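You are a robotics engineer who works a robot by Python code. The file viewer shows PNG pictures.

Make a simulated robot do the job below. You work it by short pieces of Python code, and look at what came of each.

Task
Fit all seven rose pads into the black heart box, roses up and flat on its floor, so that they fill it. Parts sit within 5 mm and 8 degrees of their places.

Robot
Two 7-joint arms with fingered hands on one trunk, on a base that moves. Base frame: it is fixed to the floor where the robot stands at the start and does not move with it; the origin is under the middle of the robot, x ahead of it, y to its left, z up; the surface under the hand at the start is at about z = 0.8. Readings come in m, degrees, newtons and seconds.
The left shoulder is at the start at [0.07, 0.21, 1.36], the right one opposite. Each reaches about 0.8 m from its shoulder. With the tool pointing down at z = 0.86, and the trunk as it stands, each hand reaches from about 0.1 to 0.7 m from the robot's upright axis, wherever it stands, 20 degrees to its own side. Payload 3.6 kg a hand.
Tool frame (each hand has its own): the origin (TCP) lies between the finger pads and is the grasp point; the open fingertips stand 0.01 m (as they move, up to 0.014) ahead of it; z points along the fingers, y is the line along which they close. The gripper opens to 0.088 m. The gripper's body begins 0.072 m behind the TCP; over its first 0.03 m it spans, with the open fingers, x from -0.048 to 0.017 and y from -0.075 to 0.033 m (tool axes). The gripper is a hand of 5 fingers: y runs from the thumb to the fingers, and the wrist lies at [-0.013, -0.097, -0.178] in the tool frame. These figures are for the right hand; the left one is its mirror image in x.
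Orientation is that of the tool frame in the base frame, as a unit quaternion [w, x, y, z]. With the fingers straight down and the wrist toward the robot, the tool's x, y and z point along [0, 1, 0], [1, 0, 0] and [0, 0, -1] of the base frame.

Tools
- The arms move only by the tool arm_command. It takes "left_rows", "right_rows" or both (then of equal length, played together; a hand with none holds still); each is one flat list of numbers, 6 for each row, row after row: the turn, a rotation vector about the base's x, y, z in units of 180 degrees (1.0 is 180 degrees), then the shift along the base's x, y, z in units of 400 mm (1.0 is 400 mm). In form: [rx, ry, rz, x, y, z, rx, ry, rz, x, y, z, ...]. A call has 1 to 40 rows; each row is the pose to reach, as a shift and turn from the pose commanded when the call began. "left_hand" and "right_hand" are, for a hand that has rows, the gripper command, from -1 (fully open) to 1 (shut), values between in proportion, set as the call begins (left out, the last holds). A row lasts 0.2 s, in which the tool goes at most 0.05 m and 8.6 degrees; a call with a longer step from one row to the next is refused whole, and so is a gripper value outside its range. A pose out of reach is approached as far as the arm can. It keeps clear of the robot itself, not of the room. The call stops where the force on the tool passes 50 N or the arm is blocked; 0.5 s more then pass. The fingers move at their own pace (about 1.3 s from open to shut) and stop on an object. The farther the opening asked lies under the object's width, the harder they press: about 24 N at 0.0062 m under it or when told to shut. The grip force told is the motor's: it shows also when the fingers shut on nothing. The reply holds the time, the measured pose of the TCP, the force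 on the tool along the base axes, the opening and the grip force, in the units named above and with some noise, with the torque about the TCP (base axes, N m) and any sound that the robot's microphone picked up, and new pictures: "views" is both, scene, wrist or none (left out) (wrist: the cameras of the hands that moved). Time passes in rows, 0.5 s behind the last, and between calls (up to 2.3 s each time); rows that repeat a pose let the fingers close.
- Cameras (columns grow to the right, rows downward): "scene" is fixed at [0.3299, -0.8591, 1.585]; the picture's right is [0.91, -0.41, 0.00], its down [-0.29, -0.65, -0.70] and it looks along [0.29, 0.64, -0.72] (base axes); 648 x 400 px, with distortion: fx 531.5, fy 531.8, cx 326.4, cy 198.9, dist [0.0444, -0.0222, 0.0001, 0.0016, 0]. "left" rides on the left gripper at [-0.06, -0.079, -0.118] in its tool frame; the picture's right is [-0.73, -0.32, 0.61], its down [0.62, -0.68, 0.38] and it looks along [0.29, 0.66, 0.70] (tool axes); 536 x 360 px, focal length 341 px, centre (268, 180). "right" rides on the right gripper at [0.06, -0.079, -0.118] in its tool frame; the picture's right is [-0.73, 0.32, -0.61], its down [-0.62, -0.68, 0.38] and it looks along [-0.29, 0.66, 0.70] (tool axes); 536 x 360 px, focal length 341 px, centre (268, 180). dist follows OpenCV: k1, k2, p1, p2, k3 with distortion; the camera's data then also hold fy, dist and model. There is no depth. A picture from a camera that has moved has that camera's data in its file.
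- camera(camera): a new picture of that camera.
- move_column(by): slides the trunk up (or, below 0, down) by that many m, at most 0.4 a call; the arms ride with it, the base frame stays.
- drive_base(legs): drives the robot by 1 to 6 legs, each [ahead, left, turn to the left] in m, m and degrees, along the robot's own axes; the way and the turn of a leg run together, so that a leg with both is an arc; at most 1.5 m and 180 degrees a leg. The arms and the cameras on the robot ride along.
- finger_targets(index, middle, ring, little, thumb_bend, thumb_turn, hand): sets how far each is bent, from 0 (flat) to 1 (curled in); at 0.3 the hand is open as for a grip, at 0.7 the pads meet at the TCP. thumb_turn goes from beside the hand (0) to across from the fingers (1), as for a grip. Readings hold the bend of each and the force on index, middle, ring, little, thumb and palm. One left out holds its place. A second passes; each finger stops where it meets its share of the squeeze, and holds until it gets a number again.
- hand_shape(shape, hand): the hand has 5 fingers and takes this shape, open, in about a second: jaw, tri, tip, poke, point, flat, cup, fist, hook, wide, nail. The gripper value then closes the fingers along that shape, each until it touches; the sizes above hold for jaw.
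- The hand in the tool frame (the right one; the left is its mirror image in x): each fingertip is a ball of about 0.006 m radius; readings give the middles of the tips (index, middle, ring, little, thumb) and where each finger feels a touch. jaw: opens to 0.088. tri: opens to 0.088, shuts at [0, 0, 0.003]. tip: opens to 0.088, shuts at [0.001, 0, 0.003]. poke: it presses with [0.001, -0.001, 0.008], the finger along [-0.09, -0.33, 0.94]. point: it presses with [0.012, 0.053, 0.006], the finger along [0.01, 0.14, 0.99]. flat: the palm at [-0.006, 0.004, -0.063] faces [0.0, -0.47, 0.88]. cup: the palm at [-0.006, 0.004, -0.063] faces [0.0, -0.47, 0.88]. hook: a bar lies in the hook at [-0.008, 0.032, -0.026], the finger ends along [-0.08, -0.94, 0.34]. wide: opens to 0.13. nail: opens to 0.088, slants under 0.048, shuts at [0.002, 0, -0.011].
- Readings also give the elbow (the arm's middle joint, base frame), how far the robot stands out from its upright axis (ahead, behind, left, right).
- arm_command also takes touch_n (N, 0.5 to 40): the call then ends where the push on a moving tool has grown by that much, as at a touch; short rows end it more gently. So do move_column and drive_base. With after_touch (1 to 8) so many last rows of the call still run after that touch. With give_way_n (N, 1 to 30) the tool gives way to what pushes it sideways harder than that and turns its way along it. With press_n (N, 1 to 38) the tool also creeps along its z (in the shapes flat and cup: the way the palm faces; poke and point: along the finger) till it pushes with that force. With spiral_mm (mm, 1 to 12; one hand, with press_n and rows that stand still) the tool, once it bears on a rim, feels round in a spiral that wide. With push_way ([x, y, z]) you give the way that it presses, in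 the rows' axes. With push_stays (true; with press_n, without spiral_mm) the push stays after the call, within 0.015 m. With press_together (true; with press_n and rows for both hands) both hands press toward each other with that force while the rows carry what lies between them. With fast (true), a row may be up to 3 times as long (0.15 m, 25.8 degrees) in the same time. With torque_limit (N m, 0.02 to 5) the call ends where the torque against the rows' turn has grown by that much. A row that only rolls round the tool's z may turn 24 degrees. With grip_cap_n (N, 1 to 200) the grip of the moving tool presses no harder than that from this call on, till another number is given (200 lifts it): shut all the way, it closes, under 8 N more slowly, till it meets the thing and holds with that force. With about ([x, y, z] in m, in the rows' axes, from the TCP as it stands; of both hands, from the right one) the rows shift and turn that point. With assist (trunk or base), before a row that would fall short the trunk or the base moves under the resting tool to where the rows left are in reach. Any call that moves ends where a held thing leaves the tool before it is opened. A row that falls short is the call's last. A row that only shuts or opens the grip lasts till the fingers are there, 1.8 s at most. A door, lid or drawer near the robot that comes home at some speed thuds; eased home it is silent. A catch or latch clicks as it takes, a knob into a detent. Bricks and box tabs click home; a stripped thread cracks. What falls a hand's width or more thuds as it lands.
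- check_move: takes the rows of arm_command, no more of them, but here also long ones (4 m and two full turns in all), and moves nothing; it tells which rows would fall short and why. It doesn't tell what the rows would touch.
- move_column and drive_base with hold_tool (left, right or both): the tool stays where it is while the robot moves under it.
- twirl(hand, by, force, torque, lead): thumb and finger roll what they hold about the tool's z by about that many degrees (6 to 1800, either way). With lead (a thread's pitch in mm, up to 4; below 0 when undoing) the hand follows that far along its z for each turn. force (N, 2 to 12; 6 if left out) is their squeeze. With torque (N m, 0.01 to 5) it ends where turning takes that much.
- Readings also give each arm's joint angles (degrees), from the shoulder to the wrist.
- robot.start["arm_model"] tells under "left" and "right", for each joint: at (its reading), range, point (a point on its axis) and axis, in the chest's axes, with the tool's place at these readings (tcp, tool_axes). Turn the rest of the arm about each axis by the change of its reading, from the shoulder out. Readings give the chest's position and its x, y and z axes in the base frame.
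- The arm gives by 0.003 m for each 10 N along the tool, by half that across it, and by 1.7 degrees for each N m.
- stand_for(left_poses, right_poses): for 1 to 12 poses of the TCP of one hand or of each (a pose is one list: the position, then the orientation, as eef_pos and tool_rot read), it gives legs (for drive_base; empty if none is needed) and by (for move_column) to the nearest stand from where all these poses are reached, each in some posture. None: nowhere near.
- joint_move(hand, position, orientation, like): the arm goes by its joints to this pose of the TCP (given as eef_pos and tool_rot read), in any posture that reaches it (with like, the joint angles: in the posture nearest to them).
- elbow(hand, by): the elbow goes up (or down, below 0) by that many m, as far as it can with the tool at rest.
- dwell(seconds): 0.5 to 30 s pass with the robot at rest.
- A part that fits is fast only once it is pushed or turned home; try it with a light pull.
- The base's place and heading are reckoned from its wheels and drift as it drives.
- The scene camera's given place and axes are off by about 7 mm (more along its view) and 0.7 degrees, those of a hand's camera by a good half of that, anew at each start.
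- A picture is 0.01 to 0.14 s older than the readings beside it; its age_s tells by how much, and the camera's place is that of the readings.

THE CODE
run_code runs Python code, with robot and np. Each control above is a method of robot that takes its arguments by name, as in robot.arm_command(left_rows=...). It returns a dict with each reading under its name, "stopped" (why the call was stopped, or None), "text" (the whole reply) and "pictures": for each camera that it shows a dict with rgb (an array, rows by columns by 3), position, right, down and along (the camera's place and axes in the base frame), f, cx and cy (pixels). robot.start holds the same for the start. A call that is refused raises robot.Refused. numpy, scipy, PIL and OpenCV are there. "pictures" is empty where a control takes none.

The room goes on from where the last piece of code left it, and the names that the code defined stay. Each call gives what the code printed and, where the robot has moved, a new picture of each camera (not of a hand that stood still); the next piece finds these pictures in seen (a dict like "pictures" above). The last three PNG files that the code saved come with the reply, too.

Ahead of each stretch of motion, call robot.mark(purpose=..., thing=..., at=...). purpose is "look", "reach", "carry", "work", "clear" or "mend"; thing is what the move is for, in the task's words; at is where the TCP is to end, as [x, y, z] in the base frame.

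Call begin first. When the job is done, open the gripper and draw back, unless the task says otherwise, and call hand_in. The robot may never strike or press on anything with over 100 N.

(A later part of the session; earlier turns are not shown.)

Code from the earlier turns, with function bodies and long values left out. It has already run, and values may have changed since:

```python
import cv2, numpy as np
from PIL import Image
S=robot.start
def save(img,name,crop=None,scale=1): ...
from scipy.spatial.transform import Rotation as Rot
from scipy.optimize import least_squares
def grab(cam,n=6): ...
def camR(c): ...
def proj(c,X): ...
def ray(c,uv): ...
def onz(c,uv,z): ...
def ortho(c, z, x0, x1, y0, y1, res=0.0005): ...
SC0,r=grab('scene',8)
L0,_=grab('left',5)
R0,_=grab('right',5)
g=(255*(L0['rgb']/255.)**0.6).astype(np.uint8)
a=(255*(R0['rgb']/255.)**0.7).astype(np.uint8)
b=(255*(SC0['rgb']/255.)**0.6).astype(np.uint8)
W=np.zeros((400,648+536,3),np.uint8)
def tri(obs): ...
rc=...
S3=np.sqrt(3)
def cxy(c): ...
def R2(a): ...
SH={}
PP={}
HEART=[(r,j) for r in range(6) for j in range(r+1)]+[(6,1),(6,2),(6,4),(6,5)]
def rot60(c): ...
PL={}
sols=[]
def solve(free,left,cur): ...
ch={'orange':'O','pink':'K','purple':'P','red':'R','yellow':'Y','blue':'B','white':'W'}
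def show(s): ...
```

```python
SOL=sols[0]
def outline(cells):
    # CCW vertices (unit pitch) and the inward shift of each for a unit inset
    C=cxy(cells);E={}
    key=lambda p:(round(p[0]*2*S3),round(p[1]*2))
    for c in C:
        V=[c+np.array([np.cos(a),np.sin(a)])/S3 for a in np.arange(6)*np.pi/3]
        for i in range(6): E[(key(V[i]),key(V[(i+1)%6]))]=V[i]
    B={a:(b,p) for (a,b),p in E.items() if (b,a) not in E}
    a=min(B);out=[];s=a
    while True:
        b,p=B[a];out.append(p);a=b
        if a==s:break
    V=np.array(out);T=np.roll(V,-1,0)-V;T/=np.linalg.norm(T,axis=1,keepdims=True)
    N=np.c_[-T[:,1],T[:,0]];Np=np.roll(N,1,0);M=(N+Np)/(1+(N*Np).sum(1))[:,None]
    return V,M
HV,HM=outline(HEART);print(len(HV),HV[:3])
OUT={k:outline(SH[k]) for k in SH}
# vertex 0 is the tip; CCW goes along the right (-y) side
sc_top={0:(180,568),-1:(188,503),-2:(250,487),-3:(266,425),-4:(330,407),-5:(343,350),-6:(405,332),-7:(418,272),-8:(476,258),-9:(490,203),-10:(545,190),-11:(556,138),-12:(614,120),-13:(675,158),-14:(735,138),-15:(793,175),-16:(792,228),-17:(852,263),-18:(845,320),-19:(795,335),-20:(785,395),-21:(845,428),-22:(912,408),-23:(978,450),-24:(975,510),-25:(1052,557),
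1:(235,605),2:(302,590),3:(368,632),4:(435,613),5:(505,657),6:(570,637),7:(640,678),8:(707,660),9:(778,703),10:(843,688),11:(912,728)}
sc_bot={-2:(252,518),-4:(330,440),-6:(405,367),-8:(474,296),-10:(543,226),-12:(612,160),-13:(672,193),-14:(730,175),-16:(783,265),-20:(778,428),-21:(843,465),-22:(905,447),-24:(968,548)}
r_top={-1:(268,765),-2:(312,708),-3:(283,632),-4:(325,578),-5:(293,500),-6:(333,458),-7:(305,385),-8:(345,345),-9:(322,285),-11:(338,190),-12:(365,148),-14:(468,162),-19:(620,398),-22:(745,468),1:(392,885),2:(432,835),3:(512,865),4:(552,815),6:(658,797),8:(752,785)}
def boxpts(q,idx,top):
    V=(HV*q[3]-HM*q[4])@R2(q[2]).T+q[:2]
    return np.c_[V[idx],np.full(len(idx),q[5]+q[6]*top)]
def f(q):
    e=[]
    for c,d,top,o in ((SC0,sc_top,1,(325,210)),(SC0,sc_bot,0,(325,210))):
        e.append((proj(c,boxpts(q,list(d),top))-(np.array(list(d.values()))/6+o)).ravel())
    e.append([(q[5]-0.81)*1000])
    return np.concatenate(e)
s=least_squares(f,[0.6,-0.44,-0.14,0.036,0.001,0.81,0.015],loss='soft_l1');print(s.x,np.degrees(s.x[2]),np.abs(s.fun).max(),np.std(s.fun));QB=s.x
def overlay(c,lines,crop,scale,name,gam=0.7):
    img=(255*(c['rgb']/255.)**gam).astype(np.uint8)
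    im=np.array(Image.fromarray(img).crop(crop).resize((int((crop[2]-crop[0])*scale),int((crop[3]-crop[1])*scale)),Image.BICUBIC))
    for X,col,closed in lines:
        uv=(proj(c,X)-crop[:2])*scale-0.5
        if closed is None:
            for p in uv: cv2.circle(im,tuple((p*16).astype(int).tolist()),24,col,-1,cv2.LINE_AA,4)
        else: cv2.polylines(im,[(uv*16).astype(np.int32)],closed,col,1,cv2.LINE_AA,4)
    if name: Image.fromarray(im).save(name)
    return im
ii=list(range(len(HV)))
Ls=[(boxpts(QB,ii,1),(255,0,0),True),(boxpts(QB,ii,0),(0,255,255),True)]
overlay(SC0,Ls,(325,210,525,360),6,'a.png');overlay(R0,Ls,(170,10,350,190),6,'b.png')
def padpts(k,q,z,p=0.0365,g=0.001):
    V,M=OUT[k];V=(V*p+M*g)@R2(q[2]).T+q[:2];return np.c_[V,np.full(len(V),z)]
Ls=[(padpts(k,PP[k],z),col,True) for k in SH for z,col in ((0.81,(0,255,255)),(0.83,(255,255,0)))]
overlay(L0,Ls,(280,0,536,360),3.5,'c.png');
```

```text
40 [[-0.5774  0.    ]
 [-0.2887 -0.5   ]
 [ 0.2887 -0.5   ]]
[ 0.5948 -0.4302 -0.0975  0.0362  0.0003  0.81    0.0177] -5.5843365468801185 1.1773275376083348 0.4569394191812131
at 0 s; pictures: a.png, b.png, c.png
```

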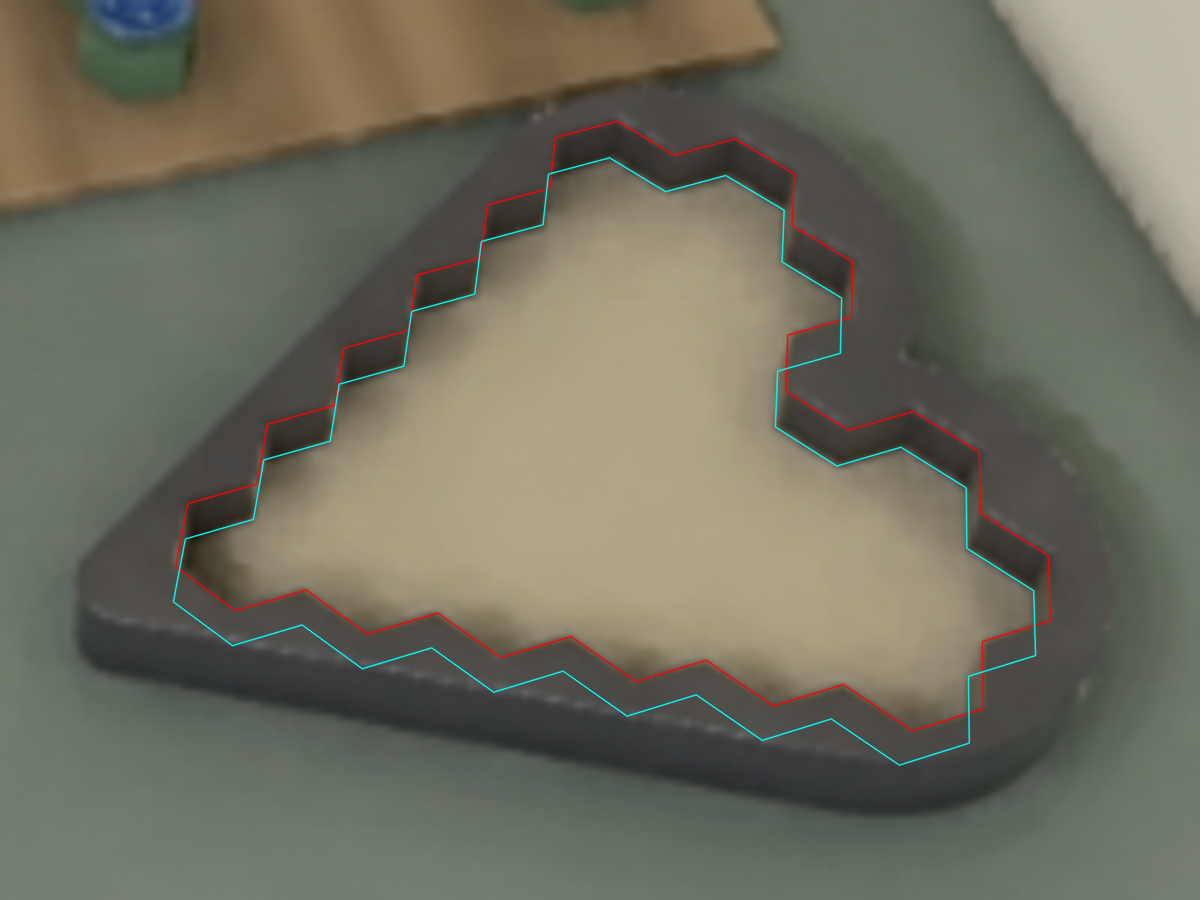

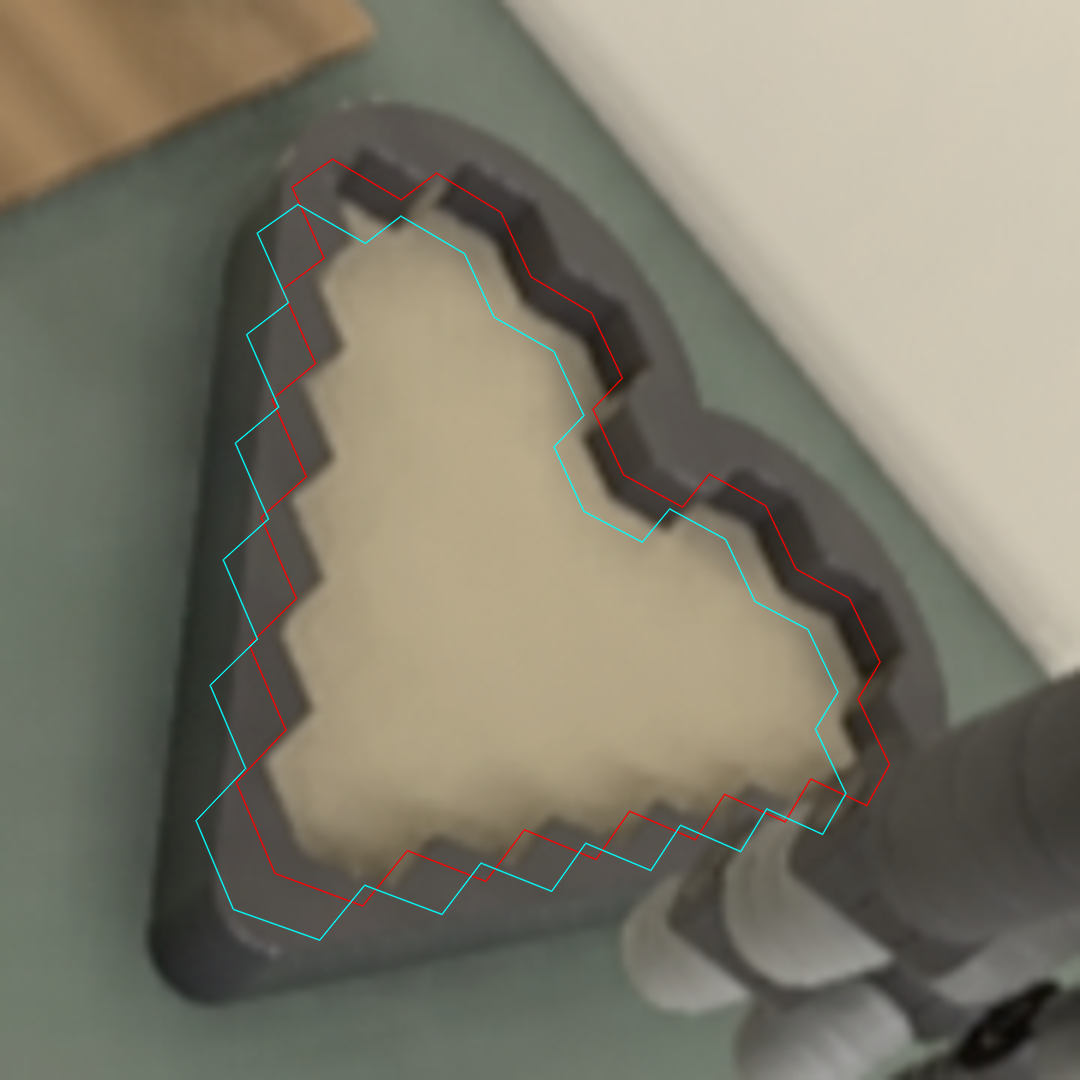

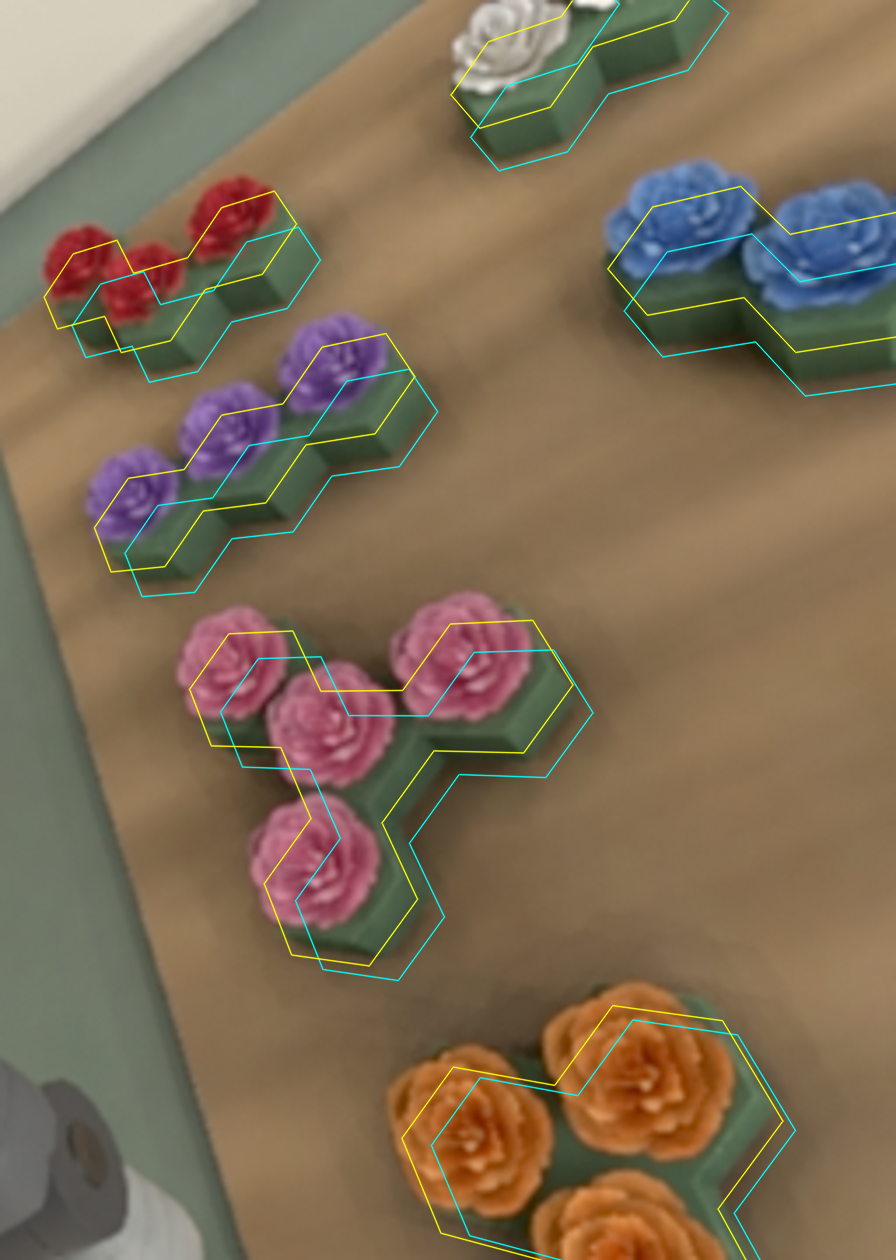

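```python
for z in (0.1,0.15,0.2,0.25,0.3):
    print(z,'front',onz(SC0,[(158,328),(173,392)],z)[:,:2].ravel(),'left',onz(SC0,[(35,326),(110,300)],z)[:,:2].ravel(),'col',onz(SC0,[(52,350),(60,395)],z)[:,:2].ravel())
save((255*(SC0['rgb']/255.)**0.6).astype(np.uint8),'base.png',(0,240,240,400),5)
AM=S['arm_model']
def fk(side,q):
    m=AM[side];R=np.eye(3);t=np.zeros(3);pts=[];ax=[]
    for i in range(7):
        a=np.array(m['axis'][i]);a=a/np.linalg.norm(a);p=np.array(m['point'][i])
        pts.append(R@p+t);ax.append(R@a)
        Ri=Rot.from_rotvec(a*np.radians(q[i]-m['at'][i])).as_matrix()
        t=R@(p-Ri@p)+t;R=R@Ri
    return R@np.array(m['tcp'])+t,R@np.array(m['tool_axes']).T,np.array(pts),np.array(ax)
for q4 in (2,20,40,60,90):
    q=list(AM['right']['at']);q[3]=q4;_,_,pts,_=fk('right',q);print(q4,np.linalg.norm(pts[5]-pts[1]))
def Rdown(yaw):
    a=np.radians(yaw);y=np.array([np.cos(a),np.sin(a),0]);z=np.array([0,0,-1.]);return np.c_[np.cross(y,z),y,z]
def quat(R): q=Rot.from_matrix(R).as_quat();return [q[3],q[0],q[1],q[2]]
def Rq(q): return Rot.from_quat([q[1],q[2],q[3],q[0]]).as_matrix()
def pose(p,yaw): return [float(x) for x in (*p,*quat(Rdown(yaw)))]
def cellxy(c): return (cxy(c)*QB[3])@R2(QB[2]).T+QB[:2]
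tests={'red':[pose((0.84,-0.04,0.83),20),pose((*cellxy([(5.5,5)])[0],0.83),-36)],
'white':[pose((0.80,-0.23,0.83),-40),pose((*cellxy([(4.5,3.5)])[0],0.83),24)],
'orange':[pose((0.52,0.0,0.83),80),pose((*cellxy([(5.5,.5)])[0],0.83),24)],
'yellow':[pose((0.51,-0.19,0.83),80),pose((*cellxy([(3,1)])[0],0.83),-36)]}
for k,v in tests.items():
    r=robot.stand_for(right_poses=v);print(k,r['text'])
print(robot.stand_for(right_poses=sum(tests.values(),[])))
```

```text
0.1 front [ 0.2071  0.1618  0.2042 -0.063 ] left [-0.1407  0.3282  0.0859  0.3302] col [-0.099   0.219  -0.0892  0.0615]
0.15 front [ 0.2112  0.1274  0.2084 -0.0898] left [-0.1249  0.2882  0.0941  0.2901] col [-0.0846  0.1827 -0.075   0.0305]
0.2 front [ 0.2153  0.093   0.2127 -0.1167] left [-0.109   0.2482  0.1023  0.2501] col [-0.0702  0.1464 -0.0609 -0.0005]
0.25 front [ 0.2195  0.0586  0.2169 -0.1435] left [-0.0932  0.2082  0.1105  0.21  ] col [-0.0557  0.1101 -0.0468 -0.0315]
0.3 front [ 0.2236  0.0243  0.2211 -0.1703] left [-0.0773  0.1683  0.1187  0.17  ] col [-0.0413  0.0738 -0.0327 -0.0625]
2 0.5988713215948869
20 0.5989783227720711
40 0.581823145512963
60 0.5470030877214557
90 0.46411177604230275
red legs: [[0.075, -0.075, 0.0], [0.0, 0.0, 60.0]]
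by: -0.2
white legs: [[0.075, -0.075, 0.0], [0.0, 0.0, 30.0]]
by: -0.3
orange legs: [[0.075, -0.225, 0.0], [0.0, 0.0, 30.0]]
by: -0.4
yellow legs: [[0.075, -0.075, 0.0]]
by: -0.3
{'stopped': None, 'text': 'legs: [[0.075, -0.075, 0.0], [0.0, 0.0, 30.0]]\nby: -0.3', 'legs': [[0.075, -0.075, 0.0], [0.0, 0.0, 30.0]], 'by': -0.3, 'pictures': {}}
at 0 s; pictures: scene, base.png
```

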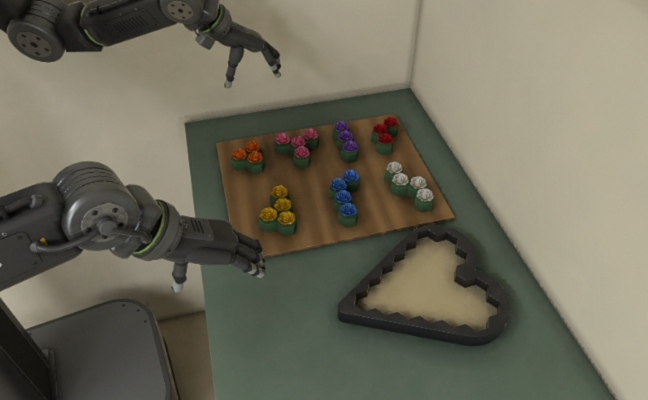

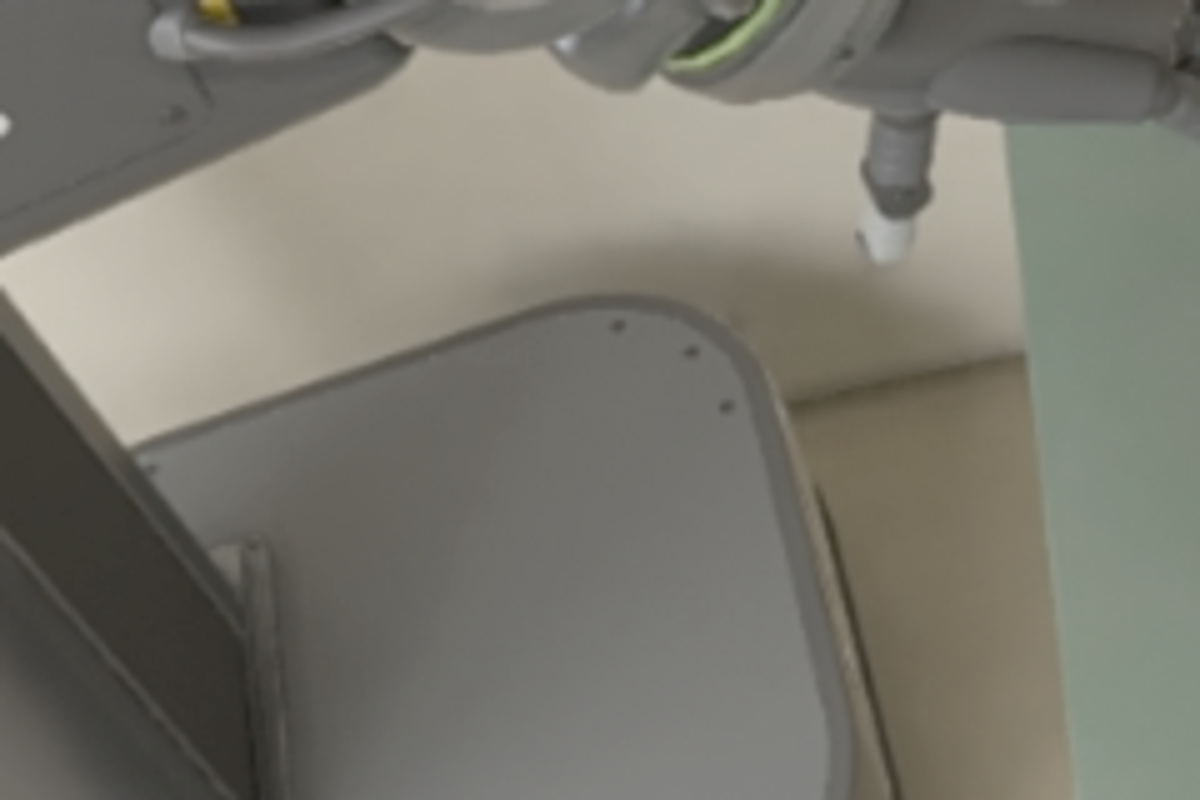

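```python
TA=np.radians(-9.8)
def ab(X): X=np.atleast_2d(X);return X[:,:2]@R2(TA)
def xy(A): return np.atleast_2d(A)@R2(TA).T
c=R0;p=c['position'];print('cam',ab(p))
for nm,uv in (('top edge',(0,260+195/8)),('green end',(0,260+255/8)),('dash',(0,260+405/8)),('white end',(0,260+555/8)),('brown end',(0,260+635/8)),('grey end',(0,260+690/8)),('corner',(0,360))):
    print(nm,[ab(onz(c,uv,z))[0].round(3).tolist() for z in (0.8,0.7,0.4,0.1,0)])
print('scene edge',ab(onz(SC0,[(185,122),(214,399)],0.8)),'wall',ab(onz(SC0,[(410,88),(615,399)],0.8)))
print('skirt',onz(SC0,[(822/5,240+490/5),(898/5,240+797/5)],0.2),onz(SC0,[(822/5,240+490/5),(898/5,240+797/5)],0.1))
uv=np.array([(140,442),(530,310),(600,293),(680,302),(740,335),(772,390),(850,700),(858,790)])/5+[0,240]
for z in (0.22,0.25): print(z,onz(SC0,uv,z)[:,:2].T)
```

```text
cam [[ 0.356  -0.3159]]
top edge [[0.403, -0.283], [0.417, -0.273], [0.457, -0.245], [0.498, -0.217], [0.512, -0.207]]
green end [[0.4, -0.287], [0.412, -0.279], [0.45, -0.255], [0.487, -0.23], [0.5, -0.222]]
dash [[0.391, -0.299], [0.401, -0.294], [0.43, -0.279], [0.46, -0.264], [0.47, -0.259]]
white end [[0.382, -0.309], [0.39, -0.307], [0.412, -0.302], [0.434, -0.296], [0.442, -0.294]]
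brown end [[0.378, -0.315], [0.384, -0.315], [0.402, -0.314], [0.421, -0.313], [0.427, -0.312]]
grey end [[0.374, -0.319], [0.38, -0.319], [0.396, -0.322], [0.412, -0.324], [0.417, -0.325]]
corner [[0.368, -0.326], [0.372, -0.329], [0.383, -0.338], [0.394, -0.346], [0.397, -0.349]]
scene edge [[ 0.3963  0.2835]
 [ 0.3931 -0.4135]] wall [[ 0.968   0.2841]
 [ 0.974  -0.5589]]
skirt [[ 0.2255  0.0528  0.2   ]
 [ 0.2241 -0.1438  0.2   ]] [[ 0.2179  0.1186  0.1   ]
 [ 0.2165 -0.0922  0.1   ]]
0.22 [[-0.1212  0.0937  0.1336  0.1761  0.2044  0.2142  0.2143  0.2075]
 [ 0.2322  0.2317  0.2268  0.2004  0.1623  0.1167 -0.0913 -0.1419]]
0.25 [[-0.1113  0.0989  0.1379  0.1795  0.2071  0.2167  0.2169  0.2102]
 [ 0.2082  0.2078  0.2029  0.1772  0.1398  0.0953 -0.1081 -0.1576]]
at 0 s; pictures: none, as the robot has not moved
```

```python
for side in ('right','left'):
    p,R,pts,ax=fk(side,[0]*7);print(p,'\n',R,'\n',np.c_[pts,ax])
import scipy;print(scipy.__version__, hasattr(Rot,'as_davenport'))
print(S['left_joint angles'])
```

```text
[ 0.0394 -0.1967 -0.7977] 
 [[ 0.0001  0.7997 -0.6004]
 [ 1.     -0.001  -0.0012]
 [-0.0015 -0.6004 -0.7997]] 
 [[ 0.0676 -0.1401  0.0005  0.     -1.      0.0016]
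 [ 0.0676 -0.2081  0.0006 -1.      0.     -0.0018]
 [ 0.0677 -0.2082 -0.0914  0.0017 -0.0016 -1.    ]
 [ 0.0973 -0.2085 -0.3061 -0.0001 -1.      0.0016]
 [ 0.0684 -0.2087 -0.3993  0.0017 -0.0015 -1.    ]
 [ 0.0687 -0.2089 -0.5973 -0.0002 -1.      0.0016]
 [ 0.0688 -0.2091 -0.6523  0.0017 -0.0015 -1.    ]]
[ 0.0394  0.1987 -0.7983] 
 [[ 0.      0.7998 -0.6003]
 [ 1.     -0.001  -0.0012]
 [-0.0016 -0.6003 -0.7998]] 
 [[ 0.0676  0.1446  0.      0.     -1.      0.0016]
 [ 0.0676  0.2125 -0.0001  1.      0.      0.0018]
 [ 0.0678  0.2124 -0.0921 -0.0018  0.0016  1.    ]
 [ 0.0973  0.212  -0.3068 -0.0001 -1.      0.0015]
 [ 0.0684  0.2118 -0.4    -0.0018  0.0015  1.    ]
 [ 0.0686  0.2115 -0.598   0.     -1.      0.0016]
 [ 0.0688  0.2114 -0.653  -0.0018  0.0016  1.    ]]
1.16.1 True
[28.3, -3.0, -31.2, 86.1, -7.2, -80.2, 31.8]
at 0 s; pictures: none, as the robot has not moved
```

```python
import itertools,warnings
warnings.filterwarnings('ignore')
SHO=np.array([0.0676,-0.2103,0]);E0=np.array([0.0293,0,-0.3068]);F0=np.array([-0.0289,0,-0.2912])
RT0=np.array([[0,0.8,-0.6],[1,0,0],[0,-0.6,-0.8]]);WT=RT0.T@np.array([0.0293,-0.0122,0.2004]);print(WT)
LIM=np.array(AM['right']['range'])
Q4=np.radians(np.linspace(12,144,300))
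def Ry(a): return np.array([[np.cos(a),0,np.sin(a)],[0,1,0],[-np.sin(a),0,np.cos(a)]])
D4=np.array([np.linalg.norm(E0+Ry(-a)@F0) for a in Q4])
PH=np.radians(np.arange(-180,180,5))
def ik_all(p,R):
    # right arm, chest frame; returns joints (deg) for each swivel, elbow places, wrist distance
    w=p+R@WT-SHO;d=np.linalg.norm(w)
    if d>D4[0] or d<D4[-1]: return None,None,d
    q4=np.interp(-d,-D4,Q4);v=E0+Ry(-q4)@F0
    ax=np.cross(v,w);R0_=Rot.from_rotvec(ax/np.linalg.norm(ax)*np.arccos(np.clip(v@w/d/np.linalg.norm(v),-1,1))).as_matrix()
    Rs=Rot.from_rotvec(np.outer(PH,w/d)).as_matrix()@R0_
    e=-Rot.from_matrix(Rs).as_euler('YXZ',degrees=True)
    Rw=np.transpose(Rs@Ry(-q4),(0,2,1))@R@RT0.T
    g=-Rot.from_matrix(Rw).as_euler('ZYZ',degrees=True)  # middle angle <=0
    q=np.c_[e,np.full(len(PH),np.degrees(q4)),g]
    return q,Rs@E0+SHO,d
def tochest(st,p,R):
    # st: x,y,heading(deg),chest z
    Rz=Rot.from_euler('z',st[2],degrees=True).as_matrix()
    return Rz.T@(np.array(p)-[st[0],st[1],st[3]]),Rz.T@R
def margin(st,p,yaw,full=False):
    q,el,d=ik_all(*tochest(st,p,Rdown(yaw)))
    if q is None: return (-(abs(d-0.6))*1000-1,None,d) if full else -(abs(d-0.6))*1000-1
    m=np.minimum(q-LIM[:,0],LIM[:,1]-q);m[:,3]=(0.601-d)*1000;m=m.min(1)
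    m=np.minimum(m,(el[:,2]+st[3]-0.93)*500); m=np.minimum(m,(80-q[:,1]))
    i=m.argmax();return (m[i],q[i],d) if full else m[i]
print(margin((0.003,-0.002,0,1.36),S['right_eef_pos'],0,True),S['right_joint angles'])
# grips: chords along the three face axes
DIRS={30:(1,1),90:(0,1),150:(-1,0),210:(-1,-1),270:(0,-1),330:(1,0)}
OWN={c:k for k in SOL for c in SOL[k]}
add=lambda a,b,s=1:(a[0]+s*b[0],a[1]+s*b[1])
GR={}
for k in SOL:
    GR[k]=[];com=cxy(list(SOL[k])).mean(0)
    for ang,d in DIRS.items():
        for c in SOL[k]:
            if add(c,d,-1) in SOL[k]: continue
            n=1
            while add(c,d,n) in SOL[k]: n+=1
            if n>2: continue
            mid=(cxy([c])[0]+cxy([add(c,d,n-1)])[0])/2;u=cxy([d])[0]
            need={OWN.get(add(c,d,-1)),OWN.get(add(c,d,n))}-{None}
            off=(com-mid)*36
            for rot,h in PL[k][SOL[k]]:
                loc=R2(-rot*np.pi/3)@(mid-cxy([h])[0])*0.036
                pk=PP[k][:2]+R2(PP[k][2])@loc;yk=(ang-rot*60+np.degrees(PP[k][2])+180)%360-180
                pl=QB[:2]+R2(QB[2])@mid*QB[3];yl=(ang+np.degrees(QB[2])+180)%360-180
                if -100<yk<150 and -100<yl<150:
                    GR[k].append(dict(k=k,c=c,n=n,ang=ang,need=need,rot=rot,h=h,loc=loc,mid=mid,pk=pk,yk=yk,pl=pl,yl=yl,lat=u[0]*off[1]-u[1]*off[0],lon=off@u))
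def stand(rel,b0,zc,gap=0.035):
    t=np.radians(rel);ext=0.115*np.cos(t)+0.12*abs(np.sin(t))+0.112
    return (*xy([0.396-gap-ext,b0])[0],rel+np.degrees(TA),zc)
for st in (stand(30,-0.05,1.15),stand(50,-0.1,1.2),stand(75,-0.18,1.25)):
    print(np.round(st,3))
    for k in GR:
        for g in GR[k]:
            m1=margin(st,(*g['pk'],0.83),g['yk']);m2=margin(st,(*g['pl'],0.83),g['yl'])
            if min(m1,m2)>-12: print('  ',k,g['c'],g['n'],'yaw %4.0f %4.0f'%(g['yk'],g['yl']),'lat %.0f lon %.0f'%(g['lat'],g['lon']),g['need'],'m %.0f %.0f'%(m1,m2))
```

```text
20  -36 lat -31 lon 18 {'white'} m 21 36
   pink (4, 1) 1 yaw -100  -36 lat 31 lon 18 {'yellow', 'orange'} m 1 32
   pink (4, 1) 1 yaw  140  -36 lat 31 lon 18 {'yellow', 'orange'} m 11 32
   pink (4, 1) 1 yaw   20  -36 lat 31 lon 18 {'yellow', 'orange'} m 16 32
   pink (5, 2) 2 yaw -100  -36 lat -0 lon -18 {'blue'} m 4 36
   pink (5, 2) 2 yaw  140  -36 lat -0 lon -18 {'blue'} m 20 36
   pink (5, 2) 2 yaw   20  -36 lat -0 lon -18 {'blue'} m 23 36
   red (4, 4) 2 yaw   81   24 lat -10 lon 12 {'white'} m -5 27
   red (4, 4) 1 yaw  -39  -96 lat 31 lon -6 {'white'} m 18 32
   red (5, 5) 1 yaw  -39  -96 lat 0 lon 12 {'white'} m 19 30
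   red (4, 4) 1 yaw   21  -36 lat 21 lon 24 {'white'} m 29 29
   red (5, 5) 2 yaw   21  -36 lat -10 lon -12 set() m 35 33
   orange (5, 0) 2 yaw  -39   24 lat 10 lon -0 set() m -0 20
   orange (5, 0) 2 yaw   81   24 lat 10 lon -0 set() m 24 20
   orange (5, 1) 1 yaw  -39   24 lat -21 lon 0 {'yellow', 'pink'} m 4 23
   orange (5, 1) 1 yaw   81   24 lat -21 lon 0 {'yellow', 'pink'} m 25 23
   orange (6, 1) 1 yaw   81  -96 lat -21 lon 0 {'pink'} m 25 14
   orange (6, 1) 1 yaw  -39  -96 lat -21 lon 0 {'pink'} m 4 14
   orange (5, 1) 2 yaw   81  -96 lat 10 lon 0 {'pink'} m 24 33
   orange (5, 1) 2 yaw  -39  -96 lat 10 lon 0 {'pink'} m -0 33
   orange (5, 0) 1 yaw  -99  -36 lat 21 lon 0 {'yellow'} m 3 33
   orange (5, 0) 1 yaw  141  -36 lat 21 lon 0 {'yellow'} m 27 33
   orange (5, 0) 1 yaw   21  -36 lat 21 lon 0 {'yellow'} m 12 33
   orange (5, 1) 2 yaw  -99  -36 lat -10 lon -0 {'pink'} m 1 35
   orange (5, 1) 2 yaw  141  -36 lat -10 lon -0 {'pink'} m 23 35
   orange (5, 1) 2 yaw   21  -36 lat -10 lon -0 {'pink'} m 10 35
[ 0.071 -0.195 65.2    1.25 ]
   purple (1, 1) 1 yaw  -39   84 lat -0 lon 0 {'blue'} m 21 7
   purple (1, 1) 1 yaw  141   84 lat -0 lon 0 {'blue'} m -6 7
   purple (2, 2) 1 yaw  -39   84 lat 31 lon -18 {'blue'} m 21 8
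   purple (0, 0) 1 yaw  -39   84 lat -31 lon 18 set() m 22 6
   purple (0, 0) 1 yaw  141   84 lat -31 lon 18 set() m 4 6
   purple (1, 1) 1 yaw   21  144 lat -0 lon -0 {'blue'} m 24 -3
   purple (2, 2) 1 yaw   21  144 lat 31 lon 18 {'blue'} m 26 -2
   purple (0, 0) 1 yaw   21  144 lat -31 lon -18 {'blue'} m 24 1
   purple (1, 1) 1 yaw  141  -96 lat 0 lon 0 {'blue'} m -6 27
   purple (1, 1) 1 yaw  -39  -96 lat 0 lon 0 {'blue'} m 21 27
   purple (2, 2) 1 yaw  141  -96 lat -31 lon 18 {'blue'} m 4 28
   purple (2, 2) 1 yaw  -39  -96 lat -31 lon 18 {'blue'} m 22 28
   purple (0, 0) 1 yaw  -39  -96 lat 31 lon -18 set() m 21 25
   purple (1, 1) 1 yaw   21  -36 lat 0 lon 0 {'blue'} m 24 18
   purple (2, 2) 1 yaw   21  -36 lat -31 lon -18 {'blue'} m 24 22
   purple (0, 0) 1 yaw   21  -36 lat 31 lon 18 {'blue'} m 26 16
   blue (4, 2) 1 yaw   80   24 lat 23 lon -40 {'yellow', 'pink'} m 27 25
   blue (1, 0) 1 yaw  140   84 lat -47 lon 18 {'purple'} m 9 5
   blue (3, 2) 1 yaw  140   84 lat 16 lon -18 {'yellow', 'white'} m 9 9
   blue (2, 1) 1 yaw  140   84 lat -16 lon 0 {'yellow', 'purple'} m 10 7
   blue (4, 2) 1 yaw  140   84 lat 47 lon 0 {'pink', 'white'} m 6 8
   blue (1, 0) 1 yaw  -40  -96 lat 47 lon -18 {'purple'} m 20 26
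   blue (3, 2) 1 yaw  -40  -96 lat -16 lon 18 {'yellow', 'white'} m 17 29
   blue (2, 1) 1 yaw  -40  -96 lat 16 lon 0 {'yellow', 'purple'} m 19 27
   blue (4, 2) 1 yaw  -40  -96 lat -47 lon 0 {'pink', 'white'} m 21 27
   blue (1, 0) 1 yaw   20  -36 lat 39 lon 31 {'yellow', 'purple'} m 23 17
   blue (3, 2) 2 yaw   20  -36 lat -23 lon -23 {'purple', 'pink'} m 25 23
   blue (2, 1) 1 yaw   20  -36 lat 8 lon 13 {'yellow', 'purple'} m 24 19
   yellow (4, 0) 1 yaw  140   24 lat 39 lon -13 {'orange'} m 16 22
   yellow (2, 0) 2 yaw  140   24 lat -23 lon 5 {'blue'} m 8 22
   yellow (3, 0) 1 yaw  140   24 lat 8 lon 4 {'pink'} m 11 21
   yellow (3, 1) 2 yaw   20  -96 lat 0 lon 9 {'blue'} m 20 27
   yellow (4, 0) 1 yaw   20  -96 lat -31 lon -27 {'pink'} m 17 25
   yellow (2, 0) 1 yaw   20  -96 lat 31 lon 9 {'blue'} m 19 25
   yellow (3, 1) 1 yaw   80  -36 lat -23 lon 14 {'pink', 'blue'} m 16 21
   white (3, 3) 1 yaw  -40   24 lat -31 lon 36 {'purple', 'red'} m 31 24
   white (6, 4) 1 yaw  -40   24 lat 31 lon -36 {'pink'} m 38 29
   white (4, 3) 2 yaw  -40   24 lat -0 lon 0 {'blue', 'red'} m 35 25
   white (5, 4) 1 yaw   20   84 lat 16 lon -9 {'pink', 'red'} m 34 10
   white (3, 3) 1 yaw   20   84 lat -47 lon -9 {'blue'} m 32 10
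   white (4, 3) 1 yaw   20   84 lat -16 lon 9 {'blue', 'red'} m 32 10
   white (4, 3) 2 yaw   80  144 lat -16 lon -27 {'pink'} m 22 -2
   white (4, 3) 2 yaw -100  144 lat -16 lon -27 {'pink'} m 16 -2
   white (5, 4) 1 yaw   20  -96 lat -16 lon 9 {'pink', 'red'} m 32 27
   white (3, 3) 1 yaw   20  -96 lat 47 lon 9 {'blue'} m 33 30
   white (6, 4) 1 yaw   20  -96 lat -47 lon -9 {'red'} m 32 26
   white (4, 3) 1 yaw   20  -96 lat 16 lon -9 {'red', 'blue'} m 34 28
   white (5, 4) 2 yaw -100  -36 lat -16 lon -27 {'red'} m 16 30
   white (5, 4) 2 yaw   80  -36 lat -16 lon -27 {'red'} m 22 30
   white (3, 3) 2 yaw -100  -36 lat 16 lon 27 {'pink'} m 17 26
   white (3, 3) 2 yaw   80  -36 lat 16 lon 27 {'pink'} m 17 26
   pink (5, 3) 1 yaw  -40   24 lat -31 lon -18 {'blue', 'white'} m 12 25
   pink (5, 3) 1 yaw   80   24 lat -31 lon -18 {'blue', 'white'} m 31 25
   pink (6, 2) 1 yaw  -40   24 lat 31 lon -18 {'orange'} m 9 26
   pink (6, 2) 1 yaw   80   24 lat 31 lon -18 {'orange'} m 29 26
   pink (4, 1) 2 yaw  -40   24 lat 0 lon 18 {'yellow'} m 7 24
   pink (4, 1) 2 yaw   80   24 lat 0 lon 18 {'yellow'} m 31 24
   pink (4, 1) 1 yaw   20   84 lat -31 lon 18 {'yellow', 'blue'} m 11 -7
   pink (4, 1) 1 yaw -100   84 lat -31 lon 18 {'yellow', 'blue'} m 11 -7
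   pink (4, 1) 1 yaw  140   84 lat -31 lon 18 {'yellow', 'blue'} m 13 -7
   pink (5, 3) 2 yaw   80  -96 lat 0 lon 18 {'orange', 'white'} m 31 27
   pink (5, 3) 2 yaw  -40  -96 lat 0 lon 18 {'orange', 'white'} m 7 27
   pink (6, 2) 1 yaw   80  -96 lat -31 lon -18 {'orange'} m 31 25
   pink (6, 2) 1 yaw  -40  -96 lat -31 lon -18 {'orange'} m 12 25
   pink (4, 1) 1 yaw   80  -96 lat 31 lon -18 {'yellow', 'blue'} m 29 26
   pink (4, 1) 1 yaw  -40  -96 lat 31 lon -18 {'yellow', 'blue'} m 9 26
   pink (5, 3) 1 yaw -100  -36 lat -31 lon 18 {'white'} m 11 28
   pink (5, 3) 1 yaw  140  -36 lat -31 lon 18 {'white'} m 13 28
   pink (5, 3) 1 yaw   20  -36 lat -31 lon 18 {'white'} m 11 28
   pink (4, 1) 1 yaw -100  -36 lat 31 lon 18 {'yellow', 'orange'} m 14 22
   pink (4, 1) 1 yaw  140  -36 lat 31 lon 18 {'yellow', 'orange'} m 14 22
   pink (4, 1) 1 yaw   20  -36 lat 31 lon 18 {'yellow', 'orange'} m 16 22
   pink (5, 2) 2 yaw -100  -36 lat -0 lon -18 {'blue'} m 17 26
   pink (5, 2) 2 yaw  140  -36 lat -0 lon -18 {'blue'} m 14 26
   pink (5, 2) 2 yaw   20  -36 lat -0 lon -18 {'blue'} m 16 26
   red (4, 4) 2 yaw   81   24 lat -10 lon 12 {'white'} m 15 26
   red (4, 4) 1 yaw  -39  -96 lat 31 lon -6 {'white'} m 32 29
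   red (5, 5) 1 yaw  -39  -96 lat 0 lon 12 {'white'} m 33 28
   red (6, 5) 1 yaw  -39  -96 lat -31 lon -6 {'white'} m 6 26
   red (4, 4) 1 yaw   21  -36 lat 21 lon 24 {'white'} m 33 28
   red (5, 5) 2 yaw   21  -36 lat -10 lon -12 set() m 37 32
   orange (5, 0) 2 yaw  -39   24 lat 10 lon -0 set() m -5 23
   orange (5, 0) 2 yaw   81   24 lat 10 lon -0 set() m 32 23
   orange (5, 1) 1 yaw  -39   24 lat -21 lon 0 {'yellow', 'pink'} m -1 24
   orange (5, 1) 1 yaw   81   24 lat -21 lon 0 {'yellow', 'pink'} m 32 24
   orange (6, 1) 1 yaw   81  -96 lat -21 lon 0 {'pink'} m 32 23
   orange (6, 1) 1 yaw  -39  -96 lat -21 lon 0 {'pink'} m -1 23
   orange (5, 1) 2 yaw   81  -96 lat 10 lon 0 {'pink'} m 32 25
   orange (5, 1) 2 yaw  -39  -96 lat 10 lon 0 {'pink'} m -5 25
   orange (5, 0) 1 yaw  -99  -36 lat 21 lon 0 {'yellow'} m 6 26
   orange (5, 0) 1 yaw  141  -36 lat 21 lon 0 {'yellow'} m 17 26
   orange (5, 0) 1 yaw   21  -36 lat 21 lon 0 {'yellow'} m 9 26
   orange (5, 1) 2 yaw  -99  -36 lat -10 lon -0 {'pink'} m 7 24
   orange (5, 1) 2 yaw  141  -36 lat -10 lon -0 {'pink'} m 18 24
   orange (5, 1) 2 yaw   21  -36 lat -10 lon -0 {'pink'} m 8 24
at 0 s; pictures: none, as the robot has not moved
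```

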